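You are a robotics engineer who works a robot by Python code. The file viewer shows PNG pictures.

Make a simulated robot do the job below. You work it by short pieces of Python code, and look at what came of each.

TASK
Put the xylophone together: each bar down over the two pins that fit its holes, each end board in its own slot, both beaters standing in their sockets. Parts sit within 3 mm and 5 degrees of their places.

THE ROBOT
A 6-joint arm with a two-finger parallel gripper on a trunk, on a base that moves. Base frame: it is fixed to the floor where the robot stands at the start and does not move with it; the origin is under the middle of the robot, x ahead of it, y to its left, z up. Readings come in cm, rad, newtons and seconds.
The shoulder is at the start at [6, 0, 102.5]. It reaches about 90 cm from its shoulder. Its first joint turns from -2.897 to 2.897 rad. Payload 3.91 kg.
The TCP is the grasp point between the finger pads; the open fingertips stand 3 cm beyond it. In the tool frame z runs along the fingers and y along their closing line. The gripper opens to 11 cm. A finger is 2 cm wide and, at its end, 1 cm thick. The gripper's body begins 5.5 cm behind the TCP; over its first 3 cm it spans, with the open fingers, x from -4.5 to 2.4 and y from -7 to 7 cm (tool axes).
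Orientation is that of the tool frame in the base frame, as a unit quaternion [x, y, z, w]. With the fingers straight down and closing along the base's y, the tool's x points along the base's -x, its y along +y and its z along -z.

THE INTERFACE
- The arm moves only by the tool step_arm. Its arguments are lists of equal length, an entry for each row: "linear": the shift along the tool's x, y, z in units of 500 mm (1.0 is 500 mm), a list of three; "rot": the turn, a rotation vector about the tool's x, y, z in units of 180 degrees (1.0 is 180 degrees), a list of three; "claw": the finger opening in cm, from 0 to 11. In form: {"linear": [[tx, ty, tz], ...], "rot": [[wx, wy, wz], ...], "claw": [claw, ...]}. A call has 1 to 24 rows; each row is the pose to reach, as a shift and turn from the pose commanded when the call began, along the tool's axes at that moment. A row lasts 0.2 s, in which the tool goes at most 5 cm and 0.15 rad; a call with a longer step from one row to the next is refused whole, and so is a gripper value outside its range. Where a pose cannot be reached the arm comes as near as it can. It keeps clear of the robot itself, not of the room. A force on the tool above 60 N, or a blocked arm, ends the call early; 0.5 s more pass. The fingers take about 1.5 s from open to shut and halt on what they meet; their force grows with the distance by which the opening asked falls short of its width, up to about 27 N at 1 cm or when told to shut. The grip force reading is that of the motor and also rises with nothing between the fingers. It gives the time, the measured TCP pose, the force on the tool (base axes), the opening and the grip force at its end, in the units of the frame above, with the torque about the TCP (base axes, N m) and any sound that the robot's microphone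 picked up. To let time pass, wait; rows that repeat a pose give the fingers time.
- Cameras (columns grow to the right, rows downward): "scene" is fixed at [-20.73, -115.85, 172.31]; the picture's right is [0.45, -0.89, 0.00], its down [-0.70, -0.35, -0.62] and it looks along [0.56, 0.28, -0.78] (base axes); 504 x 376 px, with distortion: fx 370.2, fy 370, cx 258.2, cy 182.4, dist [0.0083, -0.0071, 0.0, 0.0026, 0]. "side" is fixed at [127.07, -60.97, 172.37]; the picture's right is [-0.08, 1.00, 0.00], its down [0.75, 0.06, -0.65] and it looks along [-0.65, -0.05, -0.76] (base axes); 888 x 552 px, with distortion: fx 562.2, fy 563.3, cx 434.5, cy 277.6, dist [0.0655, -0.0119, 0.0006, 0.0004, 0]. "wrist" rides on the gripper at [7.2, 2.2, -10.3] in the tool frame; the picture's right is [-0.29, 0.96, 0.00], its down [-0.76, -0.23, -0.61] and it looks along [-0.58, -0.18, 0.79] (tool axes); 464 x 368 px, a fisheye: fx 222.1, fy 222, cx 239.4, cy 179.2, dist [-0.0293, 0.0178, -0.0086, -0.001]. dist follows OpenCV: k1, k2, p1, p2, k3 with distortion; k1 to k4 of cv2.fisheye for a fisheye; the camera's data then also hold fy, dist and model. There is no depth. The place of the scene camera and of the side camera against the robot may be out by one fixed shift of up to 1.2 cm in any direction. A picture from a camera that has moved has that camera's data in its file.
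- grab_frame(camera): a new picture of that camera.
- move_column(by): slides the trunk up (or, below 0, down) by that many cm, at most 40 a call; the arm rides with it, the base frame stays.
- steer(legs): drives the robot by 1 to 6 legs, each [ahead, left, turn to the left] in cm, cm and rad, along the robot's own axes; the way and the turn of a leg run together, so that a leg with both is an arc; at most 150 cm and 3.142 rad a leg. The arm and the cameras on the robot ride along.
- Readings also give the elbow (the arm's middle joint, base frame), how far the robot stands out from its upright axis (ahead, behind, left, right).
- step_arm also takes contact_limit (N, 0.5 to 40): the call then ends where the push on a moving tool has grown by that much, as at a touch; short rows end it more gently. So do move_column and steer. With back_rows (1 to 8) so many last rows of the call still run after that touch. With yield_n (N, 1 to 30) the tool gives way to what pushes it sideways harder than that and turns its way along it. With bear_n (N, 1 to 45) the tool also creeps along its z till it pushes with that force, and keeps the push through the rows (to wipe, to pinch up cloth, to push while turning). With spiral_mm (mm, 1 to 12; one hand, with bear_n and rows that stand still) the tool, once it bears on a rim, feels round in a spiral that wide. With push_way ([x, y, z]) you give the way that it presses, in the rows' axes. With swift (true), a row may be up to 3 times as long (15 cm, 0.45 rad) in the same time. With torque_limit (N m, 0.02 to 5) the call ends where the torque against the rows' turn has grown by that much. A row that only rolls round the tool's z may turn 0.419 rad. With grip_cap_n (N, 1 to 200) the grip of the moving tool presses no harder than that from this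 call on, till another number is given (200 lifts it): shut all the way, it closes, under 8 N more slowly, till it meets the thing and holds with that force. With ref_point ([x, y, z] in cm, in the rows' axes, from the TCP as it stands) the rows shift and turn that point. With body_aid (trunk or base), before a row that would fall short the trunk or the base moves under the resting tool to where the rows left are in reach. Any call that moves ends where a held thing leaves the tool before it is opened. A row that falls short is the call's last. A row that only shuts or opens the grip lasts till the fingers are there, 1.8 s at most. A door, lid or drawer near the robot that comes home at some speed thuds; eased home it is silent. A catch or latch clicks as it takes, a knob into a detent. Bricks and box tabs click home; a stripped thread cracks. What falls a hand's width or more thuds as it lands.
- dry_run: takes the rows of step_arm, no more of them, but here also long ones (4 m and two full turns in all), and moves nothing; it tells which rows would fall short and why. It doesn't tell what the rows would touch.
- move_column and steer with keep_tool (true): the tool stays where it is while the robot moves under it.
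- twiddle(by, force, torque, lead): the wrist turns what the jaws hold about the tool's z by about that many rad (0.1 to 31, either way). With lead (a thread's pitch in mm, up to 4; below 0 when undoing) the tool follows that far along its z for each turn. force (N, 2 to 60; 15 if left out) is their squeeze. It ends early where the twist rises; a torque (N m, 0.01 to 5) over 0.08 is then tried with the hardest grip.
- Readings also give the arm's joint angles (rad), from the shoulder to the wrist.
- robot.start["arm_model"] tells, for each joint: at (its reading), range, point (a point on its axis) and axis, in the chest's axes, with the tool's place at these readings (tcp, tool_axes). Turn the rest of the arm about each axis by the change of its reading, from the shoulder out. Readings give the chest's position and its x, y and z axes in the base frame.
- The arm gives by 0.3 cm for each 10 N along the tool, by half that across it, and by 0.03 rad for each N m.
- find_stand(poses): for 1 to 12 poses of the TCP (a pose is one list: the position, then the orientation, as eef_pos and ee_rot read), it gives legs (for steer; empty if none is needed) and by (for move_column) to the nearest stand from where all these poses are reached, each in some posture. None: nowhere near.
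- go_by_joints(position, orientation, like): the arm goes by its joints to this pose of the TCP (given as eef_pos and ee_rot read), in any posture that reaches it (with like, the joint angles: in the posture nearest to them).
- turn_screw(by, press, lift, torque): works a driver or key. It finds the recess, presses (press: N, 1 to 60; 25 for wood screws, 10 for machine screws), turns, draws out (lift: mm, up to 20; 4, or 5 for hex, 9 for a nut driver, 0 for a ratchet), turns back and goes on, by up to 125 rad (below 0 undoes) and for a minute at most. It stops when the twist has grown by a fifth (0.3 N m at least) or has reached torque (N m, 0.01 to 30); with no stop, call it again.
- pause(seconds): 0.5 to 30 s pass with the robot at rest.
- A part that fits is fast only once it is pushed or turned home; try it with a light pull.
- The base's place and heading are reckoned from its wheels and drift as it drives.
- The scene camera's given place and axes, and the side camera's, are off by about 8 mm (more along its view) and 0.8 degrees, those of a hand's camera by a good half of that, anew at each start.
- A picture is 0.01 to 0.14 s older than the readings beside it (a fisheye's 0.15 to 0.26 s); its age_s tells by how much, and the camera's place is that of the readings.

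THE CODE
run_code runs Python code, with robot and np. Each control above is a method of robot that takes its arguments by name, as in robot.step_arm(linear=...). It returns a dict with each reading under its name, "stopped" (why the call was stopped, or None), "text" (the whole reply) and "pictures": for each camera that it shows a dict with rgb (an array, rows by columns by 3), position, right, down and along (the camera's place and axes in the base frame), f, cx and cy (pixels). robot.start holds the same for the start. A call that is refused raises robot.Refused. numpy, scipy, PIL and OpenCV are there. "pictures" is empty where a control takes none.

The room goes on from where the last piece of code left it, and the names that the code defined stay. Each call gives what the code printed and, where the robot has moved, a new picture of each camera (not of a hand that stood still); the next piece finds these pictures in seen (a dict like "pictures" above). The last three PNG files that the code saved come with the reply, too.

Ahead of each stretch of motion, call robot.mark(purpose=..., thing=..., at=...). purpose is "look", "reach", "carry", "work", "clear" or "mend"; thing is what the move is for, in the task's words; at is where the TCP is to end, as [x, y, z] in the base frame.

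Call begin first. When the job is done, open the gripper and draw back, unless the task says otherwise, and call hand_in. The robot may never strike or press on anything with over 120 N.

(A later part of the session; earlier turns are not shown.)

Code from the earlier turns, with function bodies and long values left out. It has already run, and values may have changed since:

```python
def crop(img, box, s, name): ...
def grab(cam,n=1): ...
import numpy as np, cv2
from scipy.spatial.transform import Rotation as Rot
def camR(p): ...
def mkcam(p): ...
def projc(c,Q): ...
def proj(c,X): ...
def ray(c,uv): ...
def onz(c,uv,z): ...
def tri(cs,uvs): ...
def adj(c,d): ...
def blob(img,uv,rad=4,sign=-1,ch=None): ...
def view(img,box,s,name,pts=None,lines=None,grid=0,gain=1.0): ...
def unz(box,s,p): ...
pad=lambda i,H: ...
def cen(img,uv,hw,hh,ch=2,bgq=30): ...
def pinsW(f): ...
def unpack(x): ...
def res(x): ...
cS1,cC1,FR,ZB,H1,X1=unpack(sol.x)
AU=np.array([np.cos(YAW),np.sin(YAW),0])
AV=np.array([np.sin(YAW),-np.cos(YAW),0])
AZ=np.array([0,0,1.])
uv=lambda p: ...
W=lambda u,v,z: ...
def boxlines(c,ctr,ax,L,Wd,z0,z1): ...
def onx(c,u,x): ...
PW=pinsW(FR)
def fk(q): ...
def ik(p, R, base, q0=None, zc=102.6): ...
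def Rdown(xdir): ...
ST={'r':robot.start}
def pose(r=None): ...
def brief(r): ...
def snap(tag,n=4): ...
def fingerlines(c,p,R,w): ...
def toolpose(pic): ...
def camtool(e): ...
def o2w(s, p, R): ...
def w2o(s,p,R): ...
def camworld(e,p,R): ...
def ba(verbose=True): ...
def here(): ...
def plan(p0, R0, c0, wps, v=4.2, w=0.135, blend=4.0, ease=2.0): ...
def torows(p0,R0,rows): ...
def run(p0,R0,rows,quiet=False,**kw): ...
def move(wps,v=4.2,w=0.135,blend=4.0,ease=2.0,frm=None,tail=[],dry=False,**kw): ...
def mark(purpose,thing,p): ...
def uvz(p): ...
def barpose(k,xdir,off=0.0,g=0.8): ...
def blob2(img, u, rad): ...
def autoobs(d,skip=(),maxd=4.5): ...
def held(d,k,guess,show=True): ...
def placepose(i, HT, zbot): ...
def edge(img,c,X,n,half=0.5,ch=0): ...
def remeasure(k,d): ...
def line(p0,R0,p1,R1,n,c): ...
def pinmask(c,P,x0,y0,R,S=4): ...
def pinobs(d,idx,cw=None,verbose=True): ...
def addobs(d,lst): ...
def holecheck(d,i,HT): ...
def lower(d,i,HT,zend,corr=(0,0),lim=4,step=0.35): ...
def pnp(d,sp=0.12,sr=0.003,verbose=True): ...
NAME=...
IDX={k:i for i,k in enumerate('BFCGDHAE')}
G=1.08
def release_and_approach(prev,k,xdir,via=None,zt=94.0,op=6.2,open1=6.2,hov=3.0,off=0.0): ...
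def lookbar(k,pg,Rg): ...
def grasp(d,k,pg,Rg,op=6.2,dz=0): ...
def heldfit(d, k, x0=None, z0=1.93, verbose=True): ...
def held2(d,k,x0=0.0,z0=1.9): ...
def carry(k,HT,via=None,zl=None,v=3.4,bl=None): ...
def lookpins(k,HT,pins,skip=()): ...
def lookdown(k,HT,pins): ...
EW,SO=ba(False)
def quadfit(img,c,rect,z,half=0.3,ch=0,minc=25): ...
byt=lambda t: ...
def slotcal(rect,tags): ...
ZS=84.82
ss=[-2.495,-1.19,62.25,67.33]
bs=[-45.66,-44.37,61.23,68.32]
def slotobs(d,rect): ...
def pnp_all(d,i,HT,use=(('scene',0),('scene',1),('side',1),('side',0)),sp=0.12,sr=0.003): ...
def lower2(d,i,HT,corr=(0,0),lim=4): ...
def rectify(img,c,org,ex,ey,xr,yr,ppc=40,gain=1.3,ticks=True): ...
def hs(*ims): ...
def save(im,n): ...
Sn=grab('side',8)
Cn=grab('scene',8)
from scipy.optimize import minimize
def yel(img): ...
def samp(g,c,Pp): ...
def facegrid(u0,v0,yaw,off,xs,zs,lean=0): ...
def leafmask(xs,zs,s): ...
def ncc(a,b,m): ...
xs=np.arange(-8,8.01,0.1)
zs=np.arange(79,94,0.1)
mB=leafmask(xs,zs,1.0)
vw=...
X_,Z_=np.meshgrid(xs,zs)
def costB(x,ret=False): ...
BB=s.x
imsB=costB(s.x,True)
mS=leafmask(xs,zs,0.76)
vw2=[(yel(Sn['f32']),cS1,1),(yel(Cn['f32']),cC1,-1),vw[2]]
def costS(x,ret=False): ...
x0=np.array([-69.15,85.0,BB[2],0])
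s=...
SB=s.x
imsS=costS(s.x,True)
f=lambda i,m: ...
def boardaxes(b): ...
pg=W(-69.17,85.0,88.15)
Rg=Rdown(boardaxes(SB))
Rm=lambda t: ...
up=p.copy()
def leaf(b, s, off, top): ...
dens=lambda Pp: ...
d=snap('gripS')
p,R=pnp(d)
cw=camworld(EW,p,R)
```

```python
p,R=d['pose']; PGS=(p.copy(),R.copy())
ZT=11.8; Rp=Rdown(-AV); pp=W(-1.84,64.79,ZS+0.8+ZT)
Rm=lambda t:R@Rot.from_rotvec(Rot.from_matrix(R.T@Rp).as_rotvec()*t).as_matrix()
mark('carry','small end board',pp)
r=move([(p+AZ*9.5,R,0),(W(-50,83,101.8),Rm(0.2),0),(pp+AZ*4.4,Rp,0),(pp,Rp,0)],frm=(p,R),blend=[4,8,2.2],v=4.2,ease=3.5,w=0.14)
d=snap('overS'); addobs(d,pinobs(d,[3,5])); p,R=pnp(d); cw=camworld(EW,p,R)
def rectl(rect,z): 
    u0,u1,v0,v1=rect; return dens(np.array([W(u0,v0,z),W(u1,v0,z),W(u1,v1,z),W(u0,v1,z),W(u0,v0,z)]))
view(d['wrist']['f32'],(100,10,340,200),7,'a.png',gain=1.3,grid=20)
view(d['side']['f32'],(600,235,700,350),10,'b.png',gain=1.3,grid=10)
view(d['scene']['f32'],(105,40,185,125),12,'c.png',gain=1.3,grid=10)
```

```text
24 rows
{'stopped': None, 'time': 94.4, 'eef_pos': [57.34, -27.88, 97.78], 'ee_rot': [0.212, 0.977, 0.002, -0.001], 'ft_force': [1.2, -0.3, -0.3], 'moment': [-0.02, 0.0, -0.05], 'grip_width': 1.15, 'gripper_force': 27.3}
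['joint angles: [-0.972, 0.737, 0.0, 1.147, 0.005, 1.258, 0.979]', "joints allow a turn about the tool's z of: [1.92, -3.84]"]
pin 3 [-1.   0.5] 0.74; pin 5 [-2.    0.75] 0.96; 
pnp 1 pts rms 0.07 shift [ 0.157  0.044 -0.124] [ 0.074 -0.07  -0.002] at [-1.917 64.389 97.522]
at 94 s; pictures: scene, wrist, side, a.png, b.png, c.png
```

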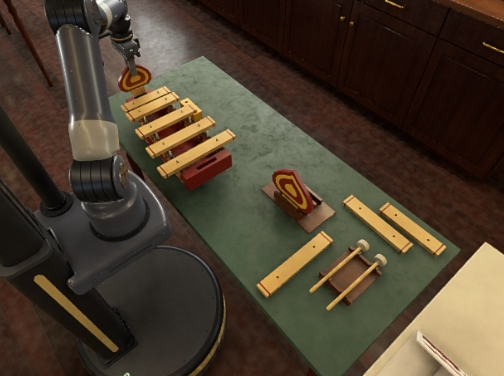

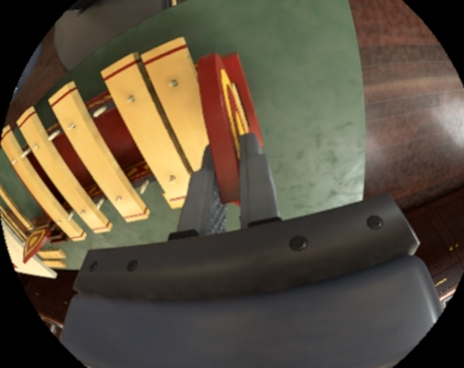

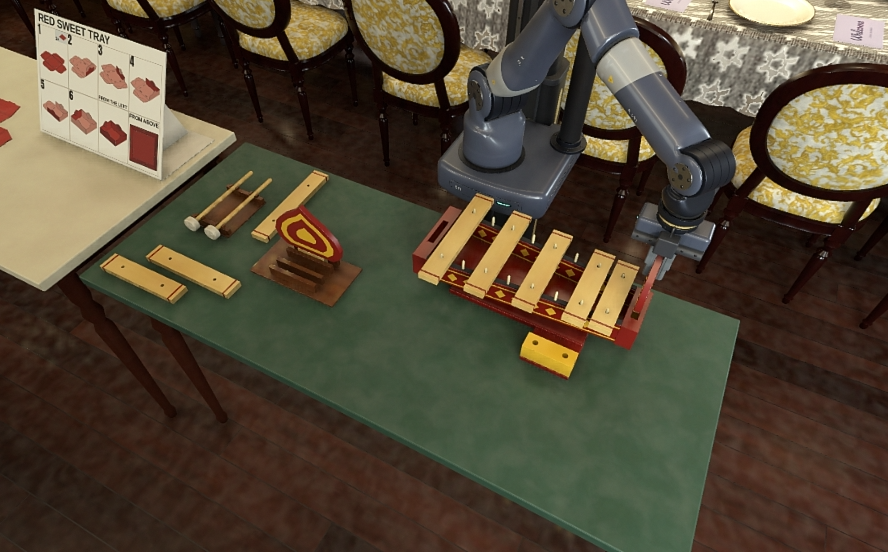

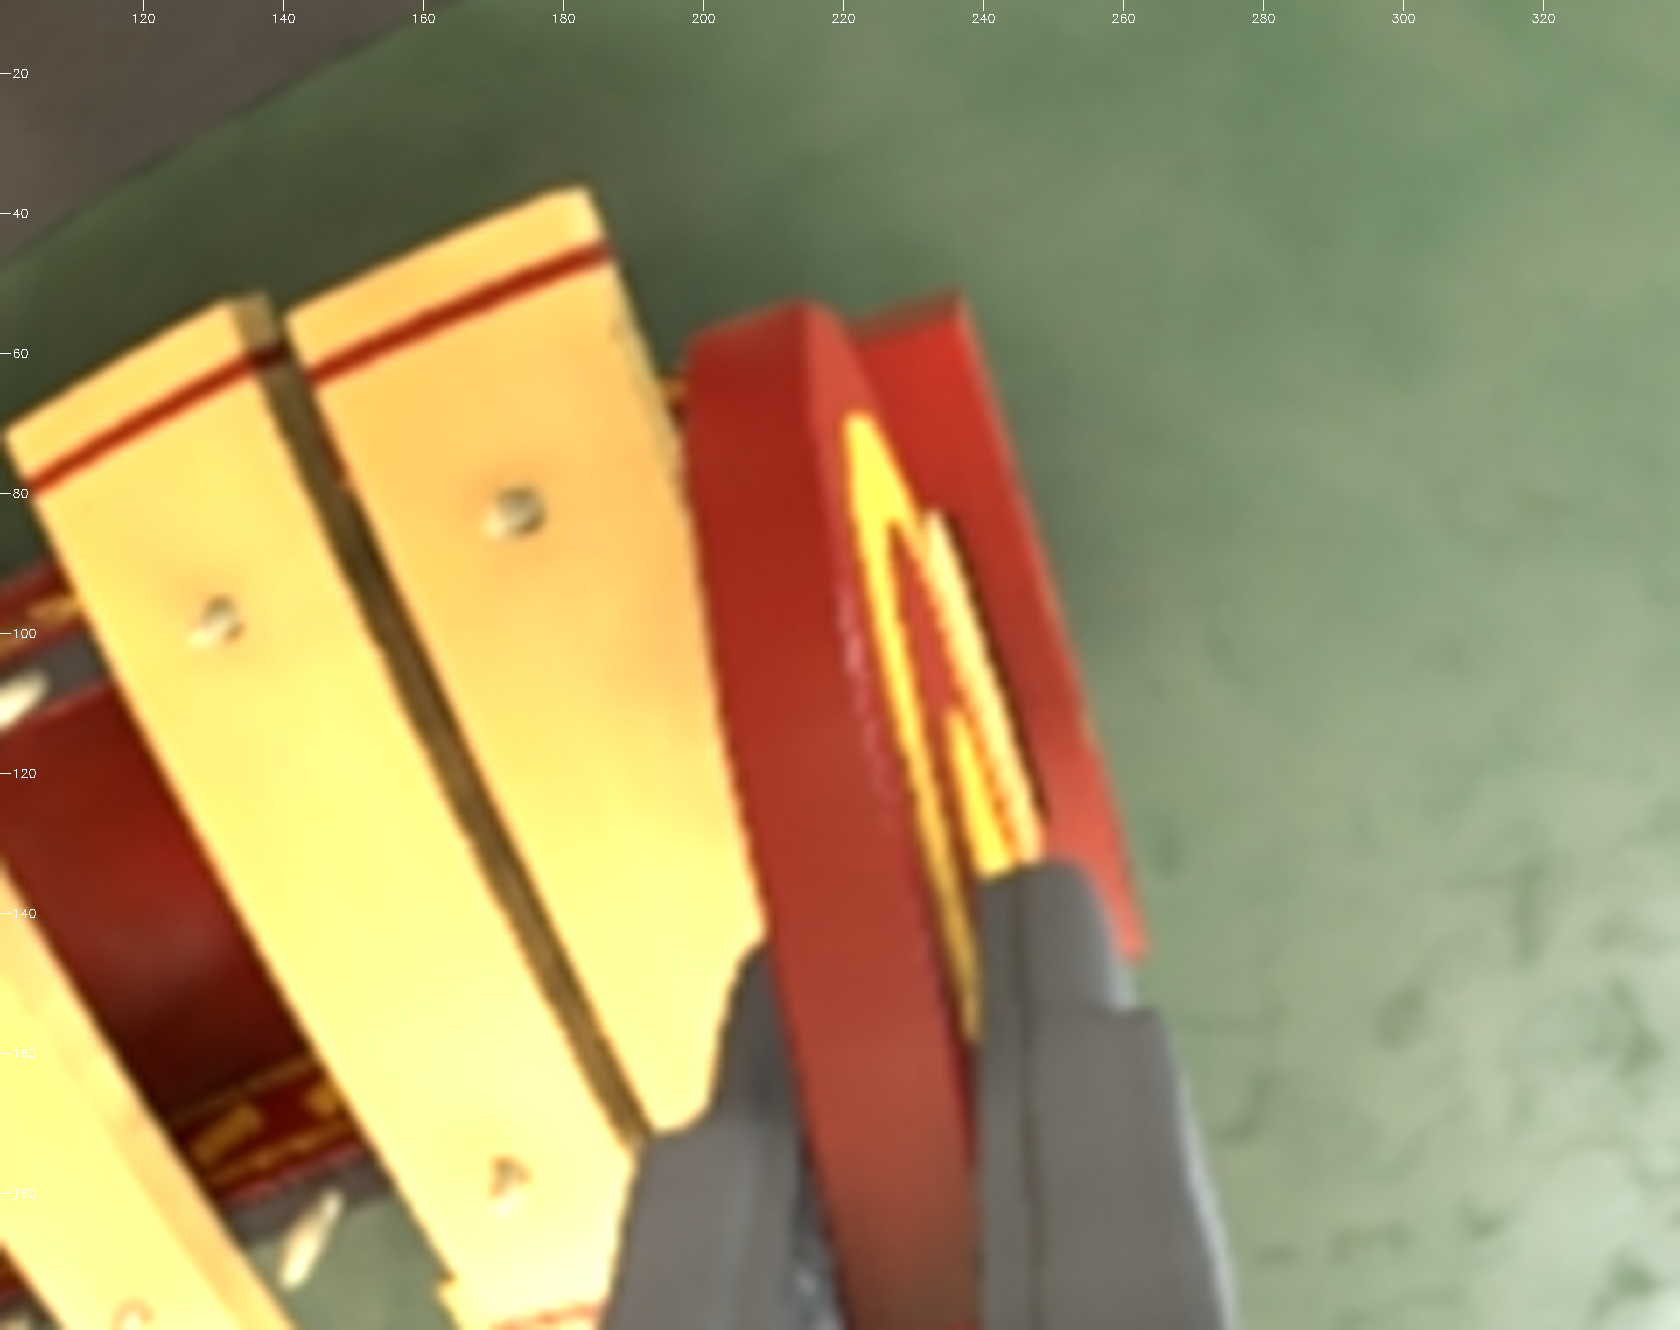

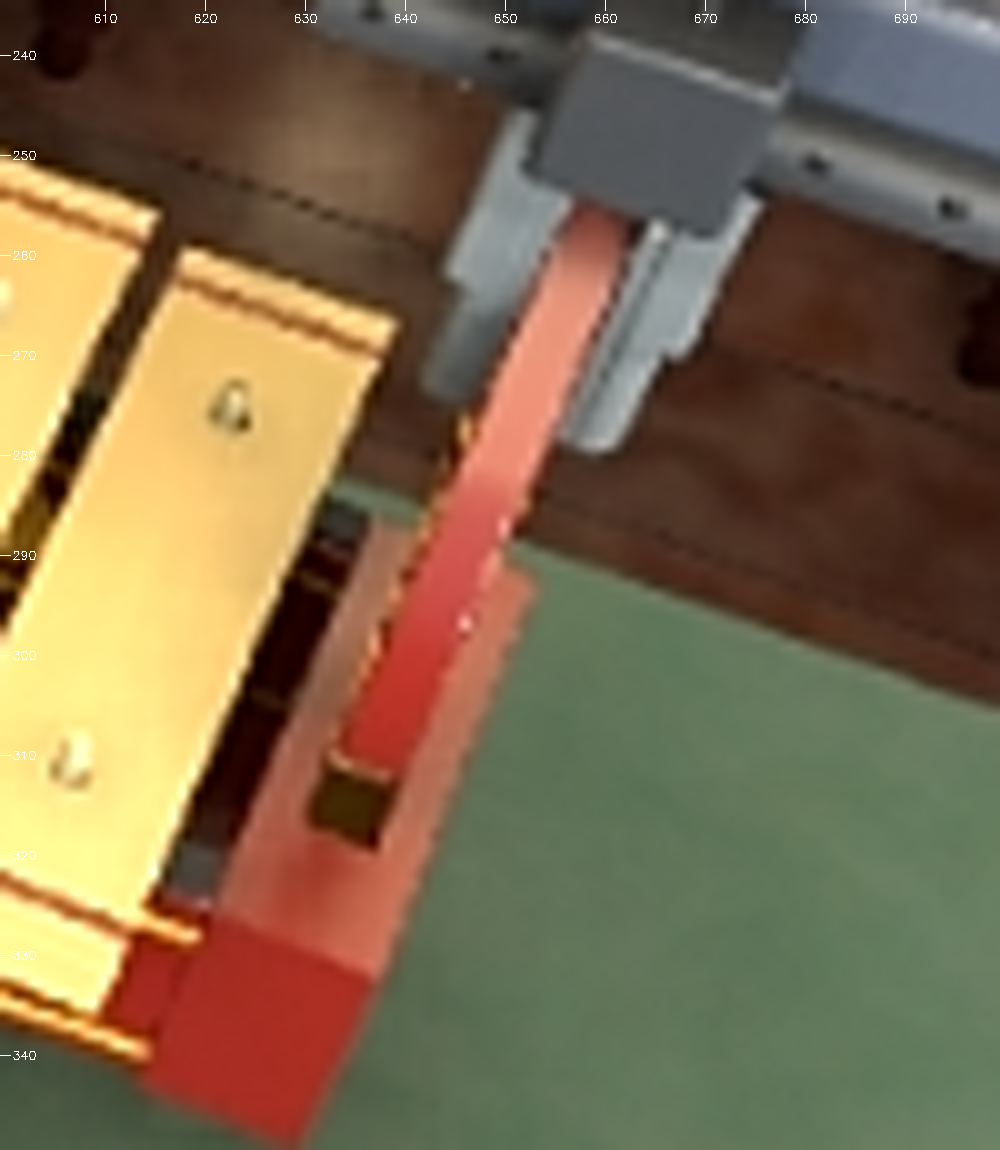

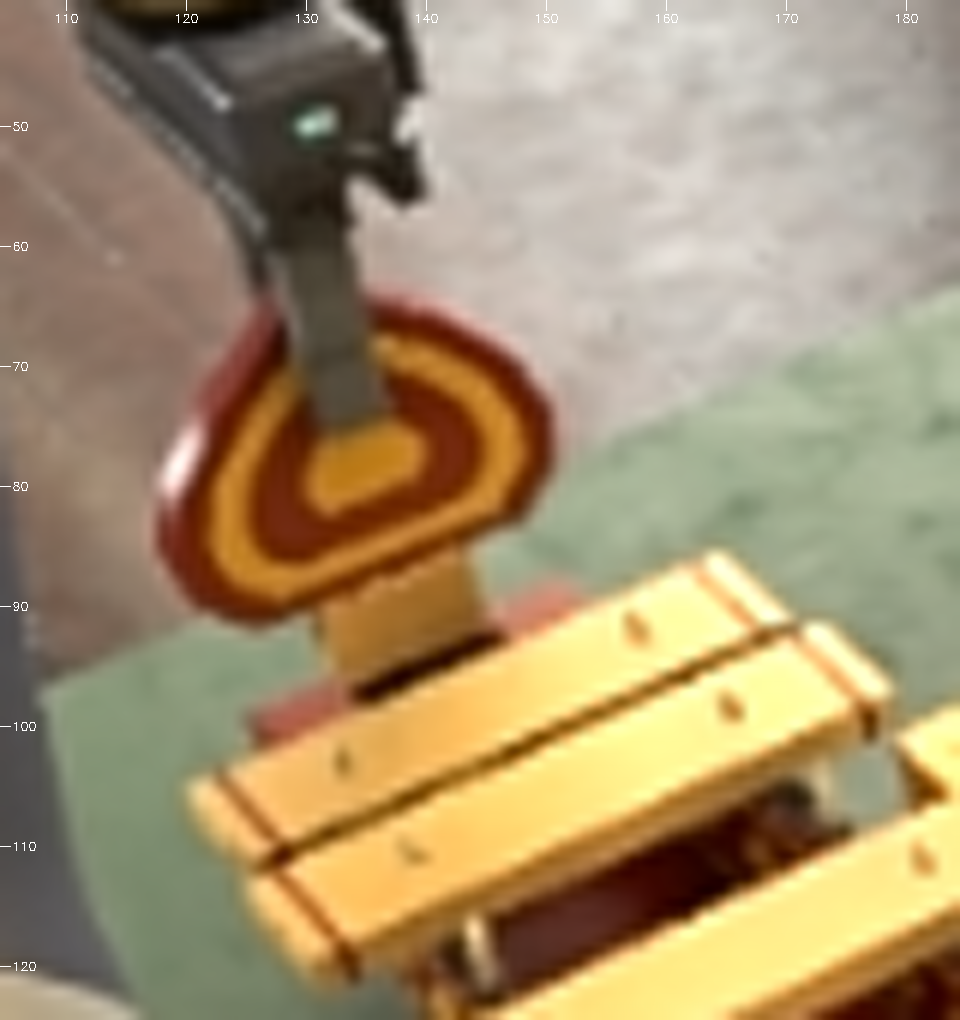

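```python
S8=grab('side',12); C8=grab('scene',12); W8=grab('wrist',8)
def prof(img,c,Pp):
    U=proj(c,Pp).astype(np.float32); return cv2.remap(img.astype(np.float32),U[:,0][None],U[:,1][None],cv2.INTER_CUBIC)[0]
a=rectify(C8['f32'],cC1,W(-2.44,0,0),AV,AZ,(57,72.5),(83,99),55,1.4)
for v in (62.25,64.79,67.33): cv2.line(a,(int((v-57)*55),0),(int((v-57)*55),a.shape[0]),(0,255,255),1)
cv2.line(a,(0,int((99-ZS)*55)),(a.shape[1],int((99-ZS)*55)),(0,255,255),1)
b=rectify(S8['f32'],cS1,W(0,67.2,0),AU,AZ,(-5.5,1.5),(83,99),55,1.4)
for u in ss[:2]: cv2.line(b,(int((u+5.5)*55),0),(int((u+5.5)*55),b.shape[0]),(0,255,255),1)
save(hs(a,b),'a.png')
import matplotlib; matplotlib.use('Agg'); import matplotlib.pyplot as plt
fig,ax=plt.subplots(2,2,figsize=(16,10))
us=np.arange(-3.4,-0.3,0.02)
for z in (85.3,86.6,87.3,88,89,91,93): ax[0,0].plot(us,prof(S8['f32'],cS1,np.array([W(u,67.2,z) for u in us]))[:,1],label=str(z))
for u in ss[:2]: ax[0,0].axvline(u)
ax[0,0].legend(); vs=np.arange(57,72.5,0.02)
for z in (86.6,87.3,88,88.6): ax[0,1].plot(vs,prof(C8['f32'],cC1,np.array([W(-2.44,v,z) for v in vs]))[:,0],label=str(z))
for z in (91.5,92.3,93): ax[1,0].plot(vs,prof(C8['f32'],cC1,np.array([W(-2.44,v,z) for v in vs]))[:,1],label=str(z))
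zz=np.arange(83,96,0.02)
for v in (63,64.5,66): ax[1,1].plot(zz,prof(C8['f32'],cC1,np.array([W(-2.44,v,z) for z in zz]))[:,1],label=str(v))
for x in ax.ravel(): x.grid(); x.legend()
plt.tight_layout(); plt.savefig('b.png'); plt.close()
```

```text
Traceback (most recent call last):
  File "code45", line 11, in <module>
    import matplotlib; matplotlib.use('Agg'); import matplotlib.pyplot as plt
    ^^^^^^^^^^^^^^^^^
ModuleNotFoundError: No module named 'matplotlib'
at 94 s; pictures: a.png
```

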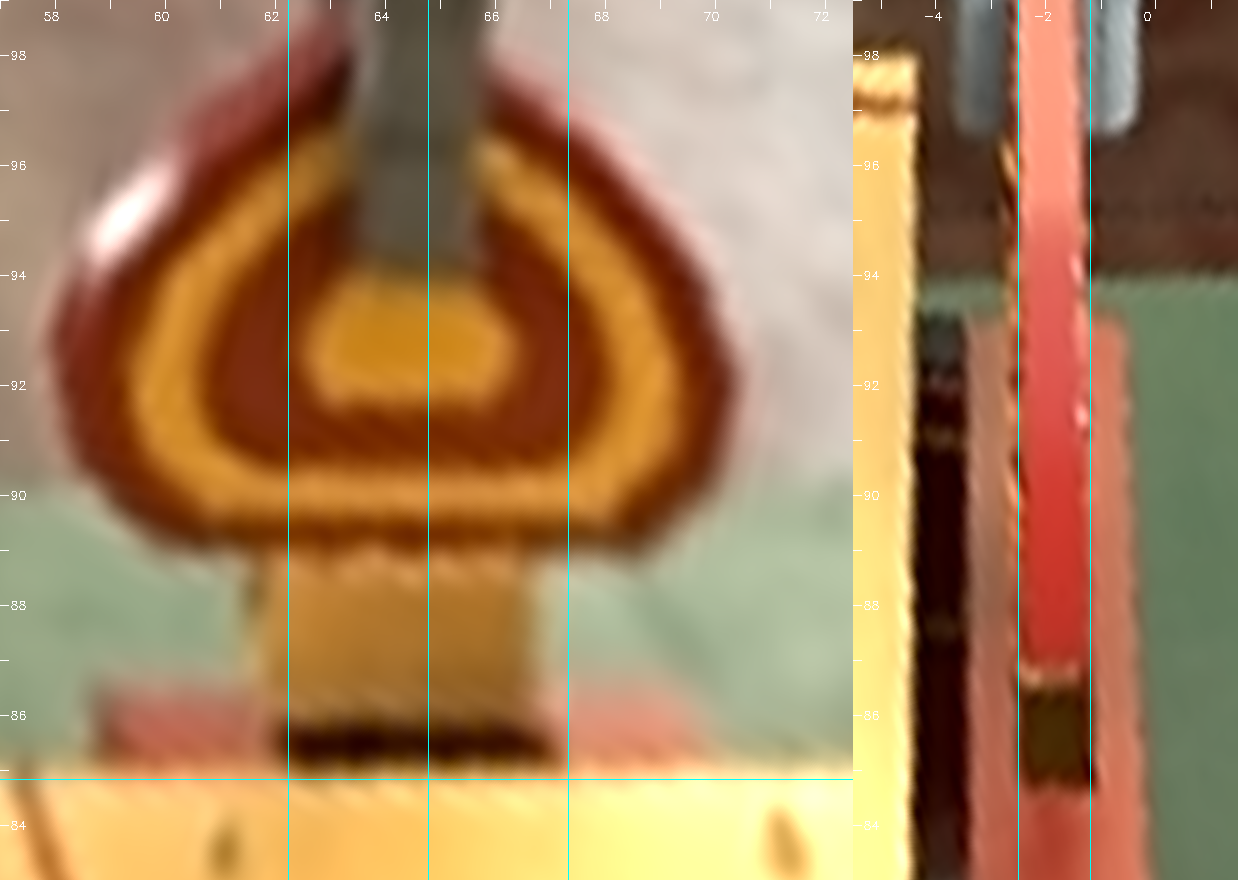

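```python
def symcenter(img,c,uplane,v0,zr,hw):
    g=yel(img); zs=np.arange(zr[0],zr[1],0.1); xs=np.arange(-hw,hw+.01,0.1); X,Z=np.meshgrid(xs,zs); best=[]
    for v in np.arange(v0-0.8,v0+0.8,0.01):
        im=samp(g,c,W(uplane,v,0)+X[...,None]*AV+Z[...,None]*AZ); best.append((ncc(im,im[:,::-1],np.ones(im.shape,bool)),v))
    return max(best)
print(symcenter(C8['f32'],cC1,-2.47,64.5,(91.2,93.6),5.4),symcenter(C8['f32'],cC1,-2.47,64.5,(93.2,95.2),4.2))
us=np.arange(-3.0,-0.6,0.1); print(us)
for z in (85.3,86.0,87.5,88.5,89.5,92,95,97): print(z,prof(S8['f32'],cS1,np.array([W(u,67.2,z) for u in us]))[:,0].round().astype(int))
vs=np.arange(61.2,67.6,0.2); print(vs)
for z in (85.45,86.8,87.5,88.3): print(z,prof(C8['f32'],cC1,np.array([W(-2.47,v,z) for v in vs]))[:,2 if z>86 else 0].round().astype(int))
p,R=d['pose']; print('tilt',uvz(R[:,2]),'x',uvz(R[:,0]),'tenon end',uvz(p+R@[0,0,11.65]))
cw=camworld(EW,p,R)
ten=dens(np.array([[2.4,0.6,8.55],[2.4,0.6,11.65],[-2.4,0.6,11.65],[-2.4,0.6,8.55]]))
view(W8['f32'],(205,45,275,155),10,'a.png',gain=1.3,lines=[proj(cw,p+ten@R.T),proj(cw,rectl(ss,ZS)),proj(cw,rectl([-3.35,-0.3,59.4,70.2],ZS))])
```

```text
(np.float32(0.9771502), np.float64(64.35999999999987)) (np.float32(0.93447524), np.float64(64.40999999999985))
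[-3.  -2.9 -2.8 -2.7 -2.6 -2.5 -2.4 -2.3 -2.2 -2.1 -2.  -1.9 -1.8 -1.7 -1.6 -1.5 -1.4 -1.3 -1.2 -1.1 -1.  -0.9 -0.8 -0.7]
85.3 [129 130 132 128 114  86  61  52  54  53  52  51  50  50  51  52  50  47  72 118 147 149 149 148]
86.0 [125 124 126 126 117  88  60  49  50  49  49  49  49  49  48  47  47  52  75 108 133 141 142 141]
87.5 [112 113 115 123 128 114 104 118 132 134 136 136 135 135 134 132 129 129 135 141 140 138 138 139]
88.5 [105 107 110 116 123 125 125 130 137 142 143 144 144 144 143 140 136 131 134 144 146 142 140 140]
89.5 [118 119 121 133 149 137 122 134 145 146 148 148 149 149 148 145 141 142 149 153 150 146 144 143]
92 [124 127 134 124 101 105 131 151 158 158 158 159 159 157 154 151 157 160 159 159 157 155 151 145]
95 [ 55  57  78  92  83 112 159 178 171 172 172 172 172 172 174 170 158 125  83  56  63  60  58  60]
97 [ 58  55  56  60  76 127 176 185 186 184 184 185 184 184 185 173 141 118 105  94  89  96 106 119]
[61.2 61.4 61.6 61.8 62.  62.2 62.4 62.6 62.8 63.  63.2 63.4 63.6 63.8 64.  64.2 64.4 64.6 64.8 65.  65.2 65.4 65.6 65.8 66.  66.2 66.4 66.6 66.8 67.  67.2
 67.4]
85.45 [129 132 132 116  90  64  46  35  34  34  34  29  29  30  37  40  41  40  38  35  37  42  43  42  42  45  48  57  71 102 133 154]
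86.8 [ 89  85  77  60  42  35  35  34  33  32  32  31  30  30  32  33  32  28  26  26  27  25  24  24  26  28  36  52  73  91  98 101]
87.5 [ 89  76  66  58  49  43  40  36  34  32  32  32  32  32  33  33  32  32  31  30  29  29  29  30  29  32  40  55  78  97 106 106]
88.3 [ 92  65  42  40  50  50  46  43  40  39  39  40  39  38  36  36  41  41  36  33  35  36  35  34  36  38  46  65  88 103 112 118]
tilt [ 0.005 -0.006 -1.   ] x [ 0.    -1.     0.006] tenon end [-1.861 64.313 85.873]
at 94 s; pictures: a.png
```

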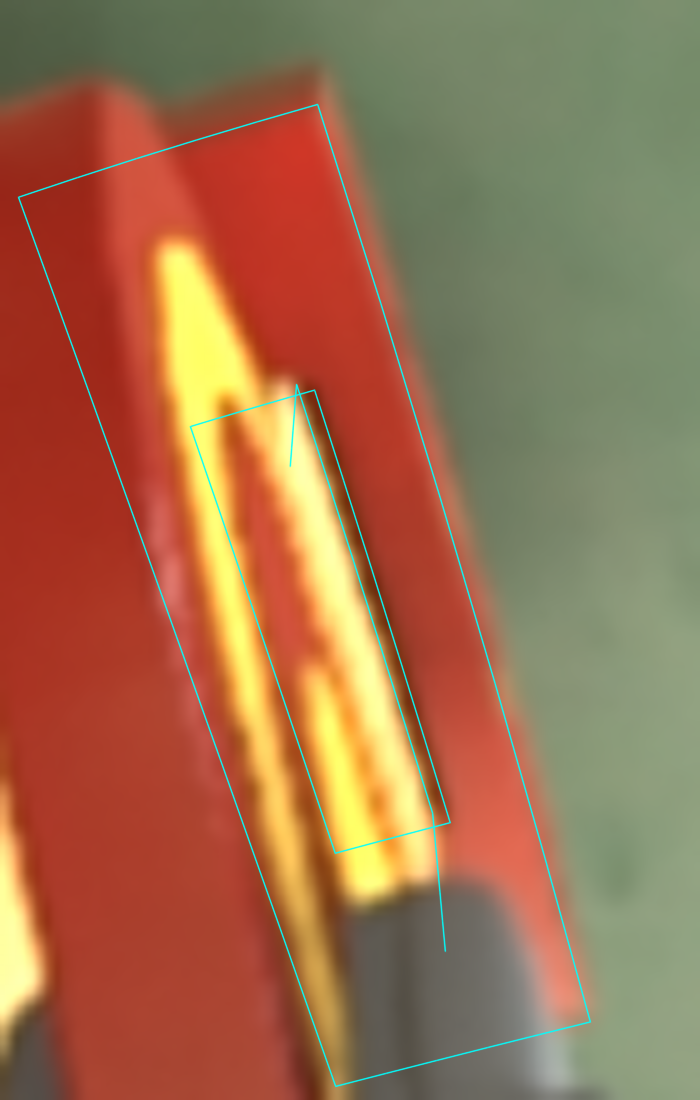

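```python
p,R=d['pose']; Rp=Rdown(-AV)
p1=W(-1.825,64.80,p[2]-0.65); p2=p1-AZ*1.0; p3=W(-1.825,64.80,p[2]-4.6)
rows=line(p,R,p1,Rp,3,0)+line(p1,Rp,p2,Rp,5,0)+line(p2,Rp,p3,Rp,9,0)
r=run(p,R,rows,contact_limit=5)
d=snap('downS'); addobs(d,pinobs(d,[3,5])); p,R=pnp(d); print('shoulder z',p[2]-8.55)
a=rectify(d['scene']['f32'],cC1,W(-2.44,0,0),AV,AZ,(57,72.5),(83,99),55,1.4)
for v in (62.25,64.79,67.33): cv2.line(a,(int((v-57)*55),0),(int((v-57)*55),a.shape[0]),(0,255,255),1)
b=rectify(d['side']['f32'],cS1,W(0,67.2,0),AU,AZ,(-5.5,1.5),(80,96),55,1.4)
save(hs(a,b),'a.png')
view(d['wrist']['f32'],(150,30,300,170),7,'b.png',gain=1.3)
```

```text
17 rows
{'stopped': "stopped in row 17: the force on the tool changed by as much as was asked; the commanded pose now lies on the row's line, as far along as the tool got", 'time': 98.5, 'eef_pos': [57.8, -27.91, 93.56], 'ee_rot': [0.212, 0.977, -0.001, 0.0], 'ft_force': [-0.3, 0.1, -0.4], 'moment': [0.01, -0.01, 0.03], 'grip_width': 1.15, 'gripper_force': 27.3}
['joint angles: [-0.969, 0.794, 0.0, 1.176, -0.003, 1.169, 0.979]', "joints allow a turn about the tool's z of: [1.92, -3.84]", "stopped in row 17: the force on the tool changed by as much as was asked; the commanded pose now lies on the row's line, as far along as the tool got"]
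pin 3 [1.   0.75] 0.6; pin 5 [1.5  0.75] 0.8; 
pnp 1 pts rms 0.02 shift [-0.073 -0.138  0.045] [-0.019  0.043 -0.033] at [-1.871 64.826 93.605]
shoulder z 85.05549978026133
at 98 s; pictures: scene, wrist, side, a.png, b.png
```

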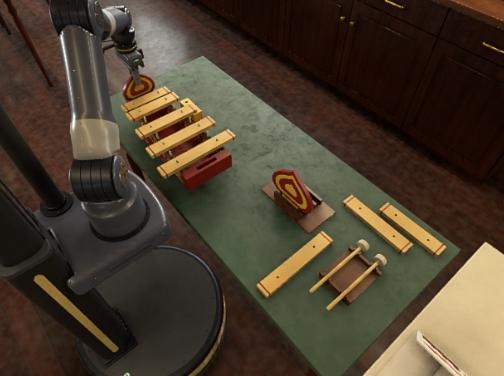

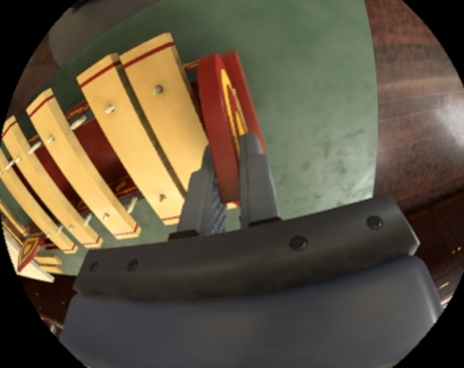

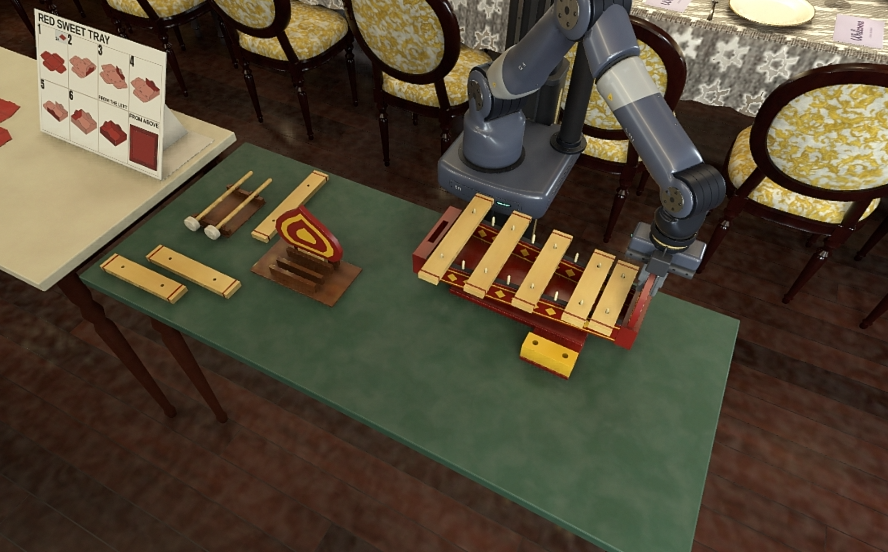

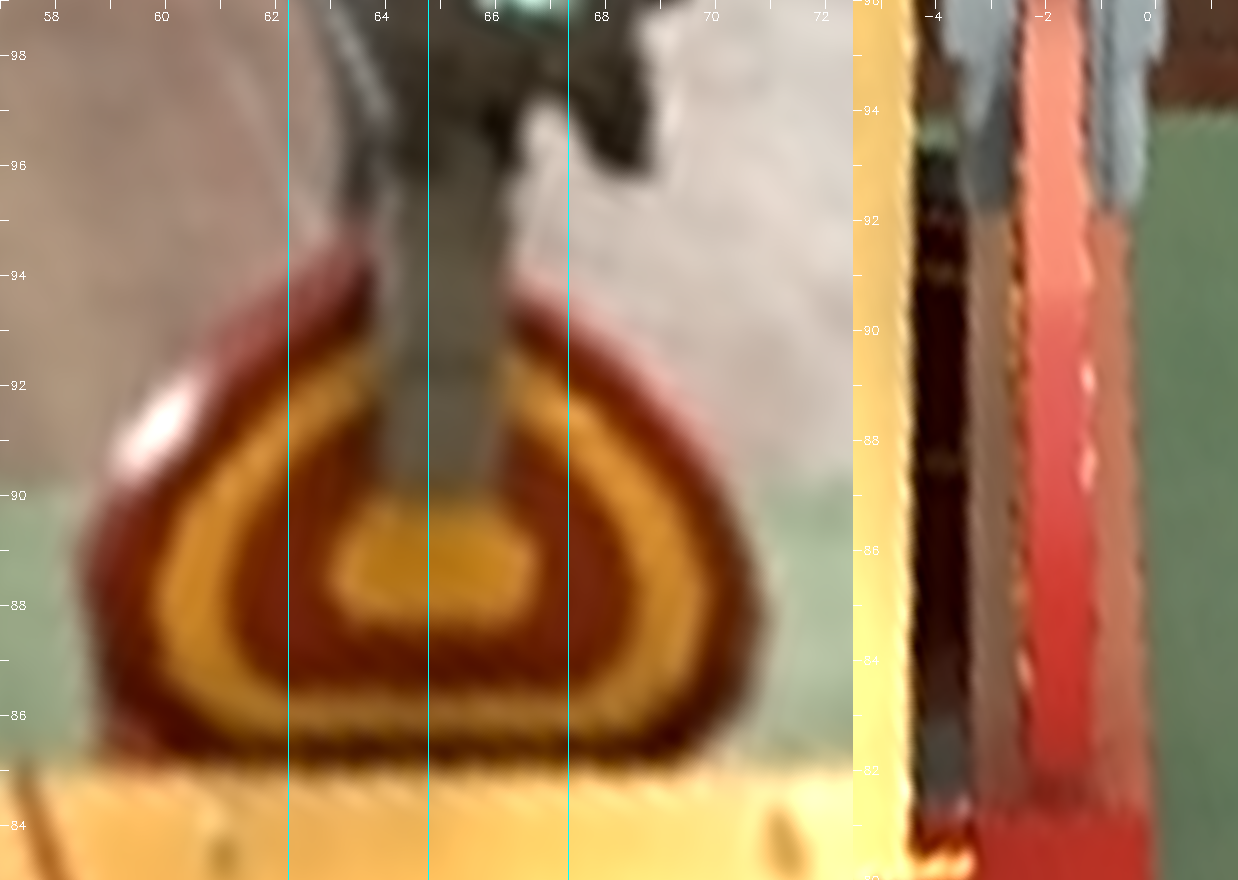

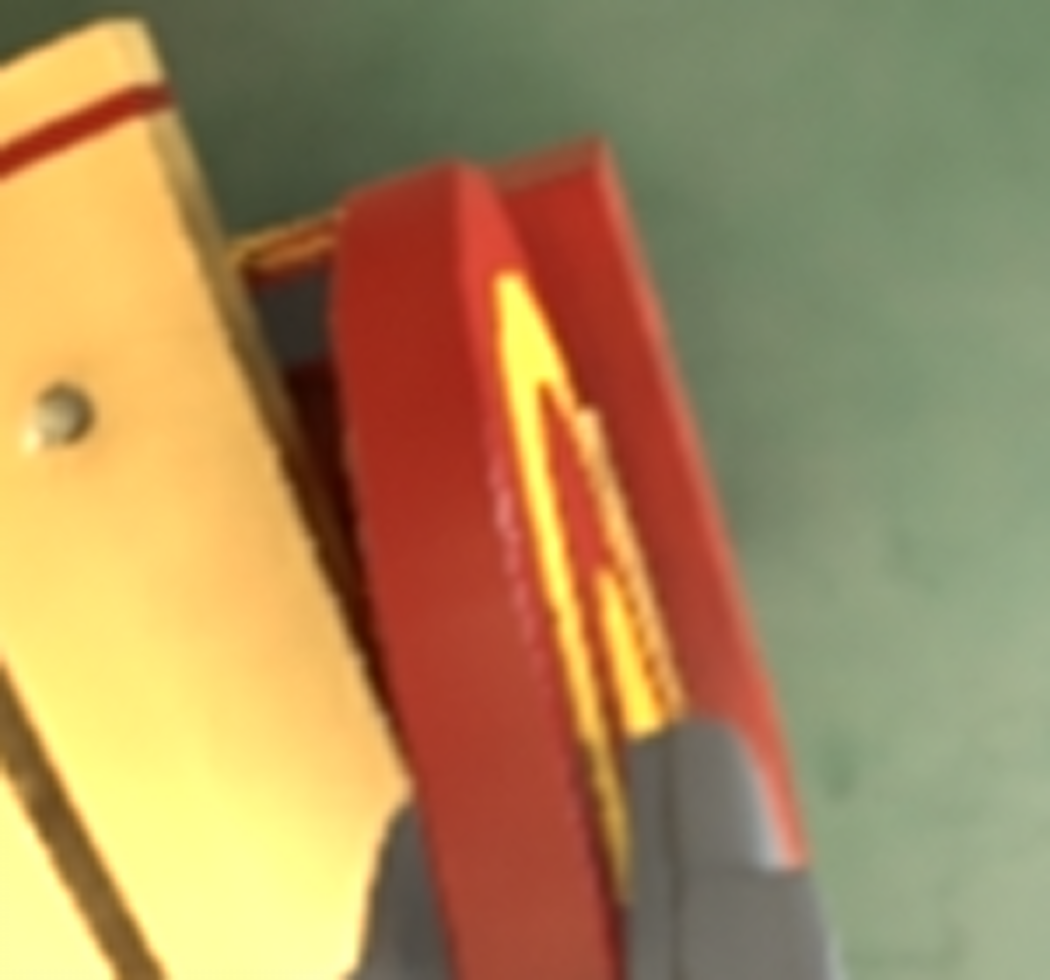

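```python
def patshift(imgA,imgB,c,uplane,v0,zr,hw):
    zs=np.arange(zr[0],zr[1],0.1); xs=np.arange(-hw,hw+.01,0.1); X,Z=np.meshgrid(xs,zs); gA=yel(imgA); gB=yel(imgB)
    base=W(uplane,v0,0)+X[...,None]*AV+Z[...,None]*AZ; A=samp(gA,c,base); m=np.ones(A.shape,bool)
    s=minimize(lambda x:-ncc(A,samp(gB,c,base+x[0]*AV+x[1]*AZ),m),[0,0],method='Nelder-Mead',options=dict(initial_simplex=[[0,0],[.2,0],[0,-.2]],xatol=2e-3)); return s.x,s.fun
p,R=d['pose']; d0=d
mark('work','small end board',p-AZ*0.1)
r=run(p,R,line(p,R,p-AZ*0.8,R,6,0),contact_limit=12)
d=snap('pressS',8); addobs(d,pinobs(d,[3,5])); p,R=pnp(d)
print(patshift(d0['scene']['f32'],d['scene']['f32'],cC1,-2.44,64.8,(85.6,89.3),5))
```

```text
6 rows
{'stopped': "stopped in row 6: the force on the tool changed by as much as was asked; the commanded pose now lies on the row's line, as far along as the tool got", 'time': 100.2, 'eef_pos': [57.81, -27.9, 93.54], 'ee_rot': [0.211, 0.977, -0.002, 0.003], 'ft_force': [-0.1, 0.0, -0.4], 'moment': [0.02, 0.03, 0.03], 'grip_width': 1.15, 'gripper_force': 27.1}
['joint angles: [-0.97, 0.794, 0.0, 1.178, -0.007, 1.166, 0.983]', "joints allow a turn about the tool's z of: [1.92, -3.84]", "stopped in row 6: the force on the tool changed by as much as was asked; the commanded pose now lies on the row's line, as far along as the tool got"]
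pin 3 [1.25 1.  ] 0.59; pin 5 [2.   0.75] 0.78; 
pnp 1 pts rms 0.03 shift [-0.105 -0.169  0.067] [-0.03   0.052 -0.03 ] at [-1.863 64.756 93.535]
(array([-0.02 ,  0.019]), np.float64(-0.9974853992462158))
at 100 s; pictures: scene, wrist, side
```

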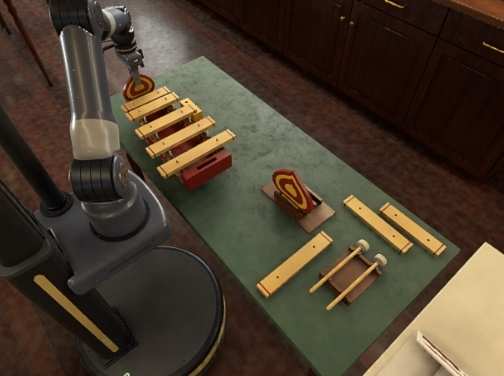

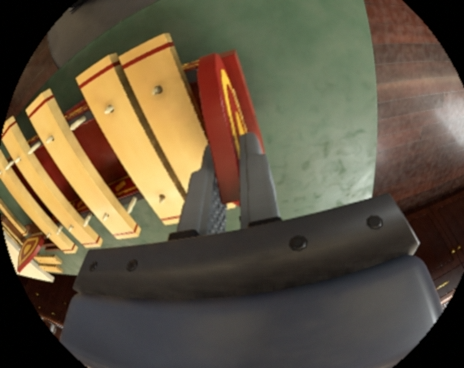

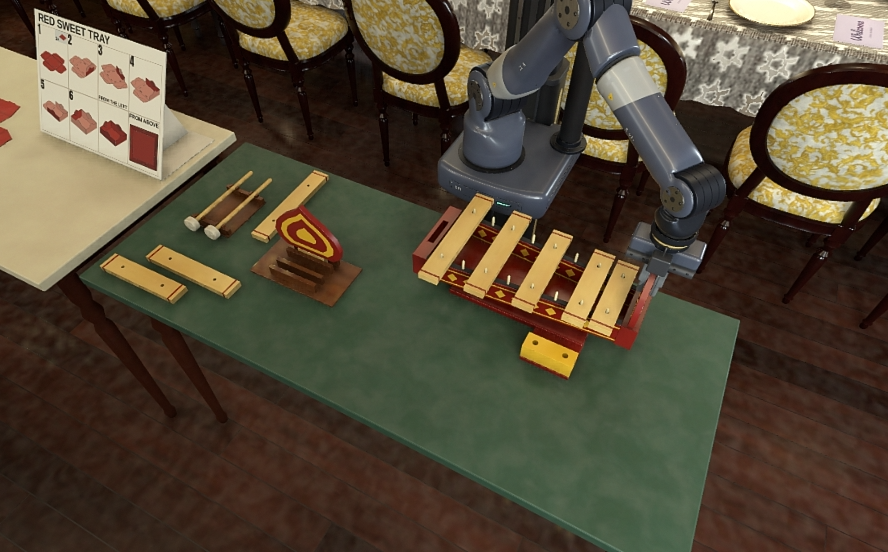

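```python
d0=d; p,R=d['pose']; up=p.copy(); up[2]=101.5
mark('clear','small end board',up)
run(p,R,[(p,R,3.4)],quiet=True)
d1=snap('relS',8); print('shift on release',patshift(d0['scene']['f32'],d1['scene']['f32'],cC1,-2.44,64.8,(85.6,89.3),5))
pg,Rg=barpose('F',-AV,off=0.0,g=G)
mark('reach',NAME['F'],pg)
move([(up,R,3.6),(W(-45,66,99),R,6.0),(pg+AZ*14,Rg,6.0),(pg+AZ*3,Rg,6.0)],frm=(p,R),blend=[2,10,6],v=4.7,w=0.142)
d=lookbar('F',pg,Rg)
a=rectify(d['scene']['f32'],cC1,W(-2.44,0,0),AV,AZ,(57,72.5),(83,99),55,1.4)
b=rectify(d['side']['f32'],cS1,W(0,67.2,0),AU,AZ,(-5.5,1.5),(80,99),46,1.4)
save(hs(a,b),'a.png')
```

```text
shift on release (array([ 0.055, -0.026]), np.float64(-0.991607666015625))
24 rows
{'stopped': None, 'time': 106.8, 'eef_pos': [25.32, -104.52, 82.28], 'ee_rot': [0.198, 0.98, 0.001, 0.002], 'ft_force': [0.2, -0.2, 0.2], 'moment': [-0.02, -0.01, 0.02], 'grip_width': 5.92, 'gripper_force': 0.0}
['joint angles: [0.887, 0.908, 0.0, 1.384, 0.005, 0.848, -0.909]', "joints allow a turn about the tool's z of: [3.84, -2.094]"]
F0 [ 0.21 -3.05] dia 0.66; F1 [-0.19 -2.19] dia 0.55; 
pnp 2 pts rms 0.05 shift [-0.045  0.189  0.079] [-0.016 -0.021  0.083] at [-85.104  67.213  82.164]
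holes px [array([201.034,  37.564]), array([258.174, 200.854])] in tool [7.449 0.113 4.979] [-6.716  0.147  4.979]
model [7.446 0.112 4.962] [-6.719  0.154  4.976]
to go [ 0.14  -0.363 -3.049] [-0.17   0.132  0.17 ]
at 107 s; pictures: scene, wrist, side, a.png
```

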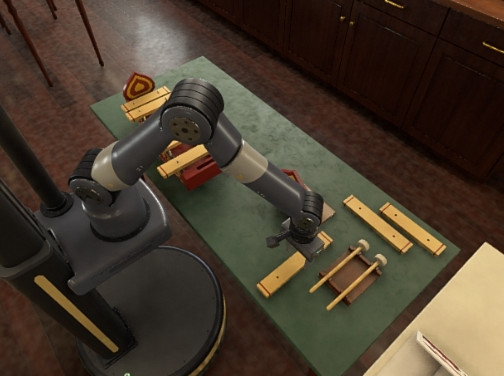

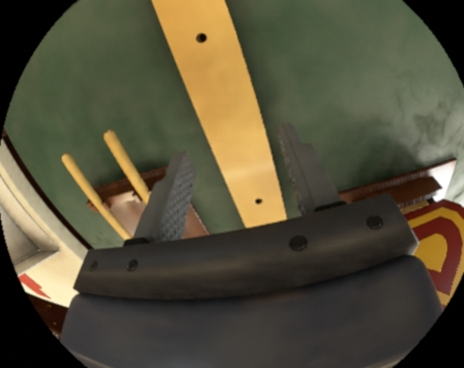

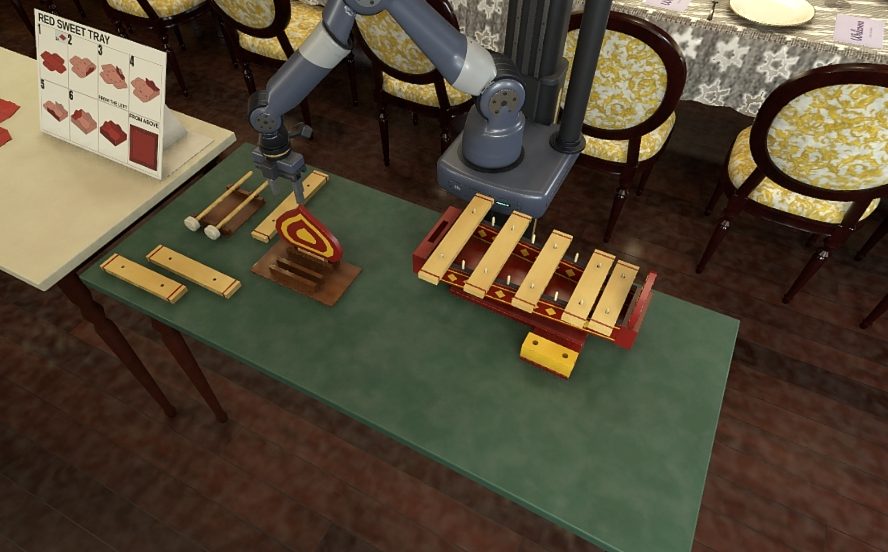

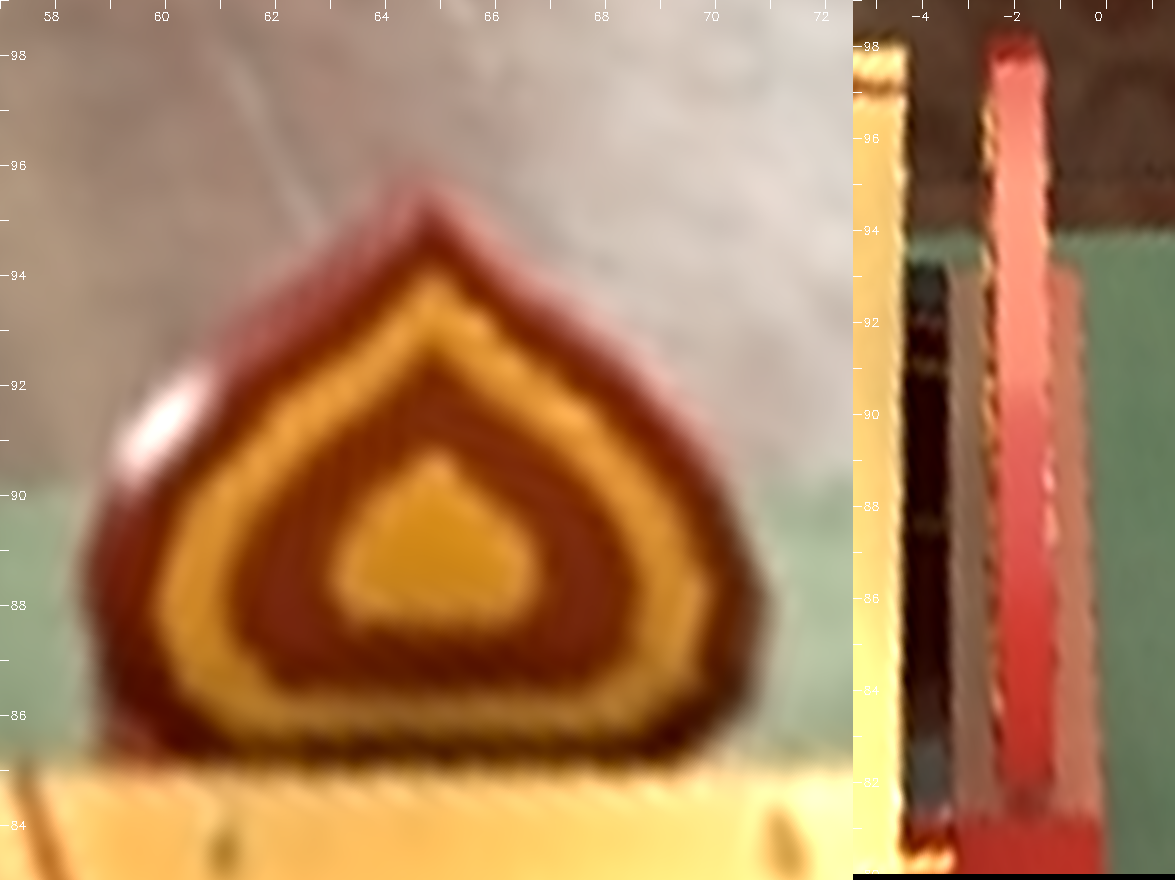

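```python
d=grasp(d,'F',pg,Rg,op=6.0,dz=-0.03)
HT=held2(d,'F')
def lookpins2(k,HT,pins,rects=(),skip='ABCDEFGH'):
    d=snap('over'+k,6); H2=held2(d,k,HT[:,0].mean(),HT[0,2]); autoobs(d,skip=skip); addobs(d,pinobs(d,pins)); 
    if 'obs' in d and len(d['obs'][0])==0: del d['obs']
    pnp(d)
    for rc in rects: 
        o=slotobs(d,rc)
        if o: addobs(d,o); pnp(d)
    holecheck(d,IDX[k],H2); cw=camworld(EW,*d['pose'])
    view(d['wrist']['f32'],(0,0,464,250),3,'a.png',pts=proj(cw,np.vstack([PW+AZ*1.25,PW-AZ*1.15])))
    return d,H2
if 4.0<ST['r']['grip_width']<4.25 and HT[0,2]<2.1:
    r=carry('F',HT,zl=94.5,via=[(W(-70,63.8,98.5),0.3)],bl=[3,6,2],v=4.0)
    if not r['stopped']:
        d,HT=lookpins2('F',HT,[3,5,11,13],[bs]); pnp_all(d,1,HT)
```

```text
5 rows
{'stopped': None, 'time': 109.0, 'eef_pos': [25.12, -104.18, 79.21], 'ee_rot': [0.194, 0.981, -0.001, -0.002], 'ft_force': [0.6, -1.1, 1.6], 'moment': [-0.03, -0.01, -0.01], 'grip_width': 4.11, 'gripper_force': 26.8}
['joint angles: [0.887, 0.965, 0.0, 1.393, -0.005, 0.782, -0.909]', "joints allow a turn about the tool's z of: [3.84, -2.094]"]

holes px [array([191.45 ,  46.308]), None] tool [ 7.084 -0.002  1.9  ] [-7.081 -0.045  1.9  ]
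21 rows
{'stopped': None, 'time': 114.4, 'eef_pos': [43.95, -58.19, 91.06], 'ee_rot': [0.211, 0.978, -0.003, 0.0], 'ft_force': [-0.2, 0.1, -1.0], 'moment': [0.03, -0.01, 0.0], 'grip_width': 4.11, 'gripper_force': 26.7}
['joint angles: [-0.353, 0.37, 0.0, 1.988, -0.005, 0.785, 0.365]', "joints allow a turn about the tool's z of: [2.618, -3.316]"]
holes px [array([191.503,  46.494]), None] tool [ 7.073 -0.003  1.9  ] [-7.091 -0.045  1.9  ]
sock1 [-1.05  0.3 ] dia 0.8; 
pin 3 [-1.   1.5] 0.89; pin 11 [4.  3.5] 0.26; pin 13 [0.5 1. ] 0.52; 
pnp 2 pts rms 0.05 shift [ 0.06  -0.092  0.066] [ 0.067 -0.057  0.067] at [-35.172  64.761  90.981]
slot [ 0.006  0.014  0.015  0.014 -0.008  0.024 -0.031  0.024]
pnp 6 pts rms 0.08 shift [ 0.049 -0.093  0.063] [ 0.134 -0.02   0.052] at [-35.183  64.76   90.979]
wrist: hole-pin (u,v), z [array([ 0.213, -0.02 ]), array([ 0.179, -0.059])] [89.088 89.07 ]
  scene 0 px [0.23 0.09] hole-pin [0.134 0.017]
  side 1 px [-0.09 -0.08] hole-pin [ 0.154 -0.069]
  scene 1 px [ 0.09 -0.12] hole-pin [ 0.208 -0.006]
all: res [-0.2 -0.1 -0.4 -0.   0.1 -0.2  0.6 -0.2  0.2 -0.1  0.3 -0.1 -1.  -0.4 -0.3  0.6  0.2  0.4] [('scene', 0), ('scene', 1), ('side', 1)] shift [ 0.039 -0.089  0.062] [ 0.156 -0.036  0.055]
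hole-pin [array([ 0.204, -0.017]), array([ 0.17 , -0.055])] [89.086 89.07 ]
at 114 s; pictures: scene, wrist, side, a.png
```

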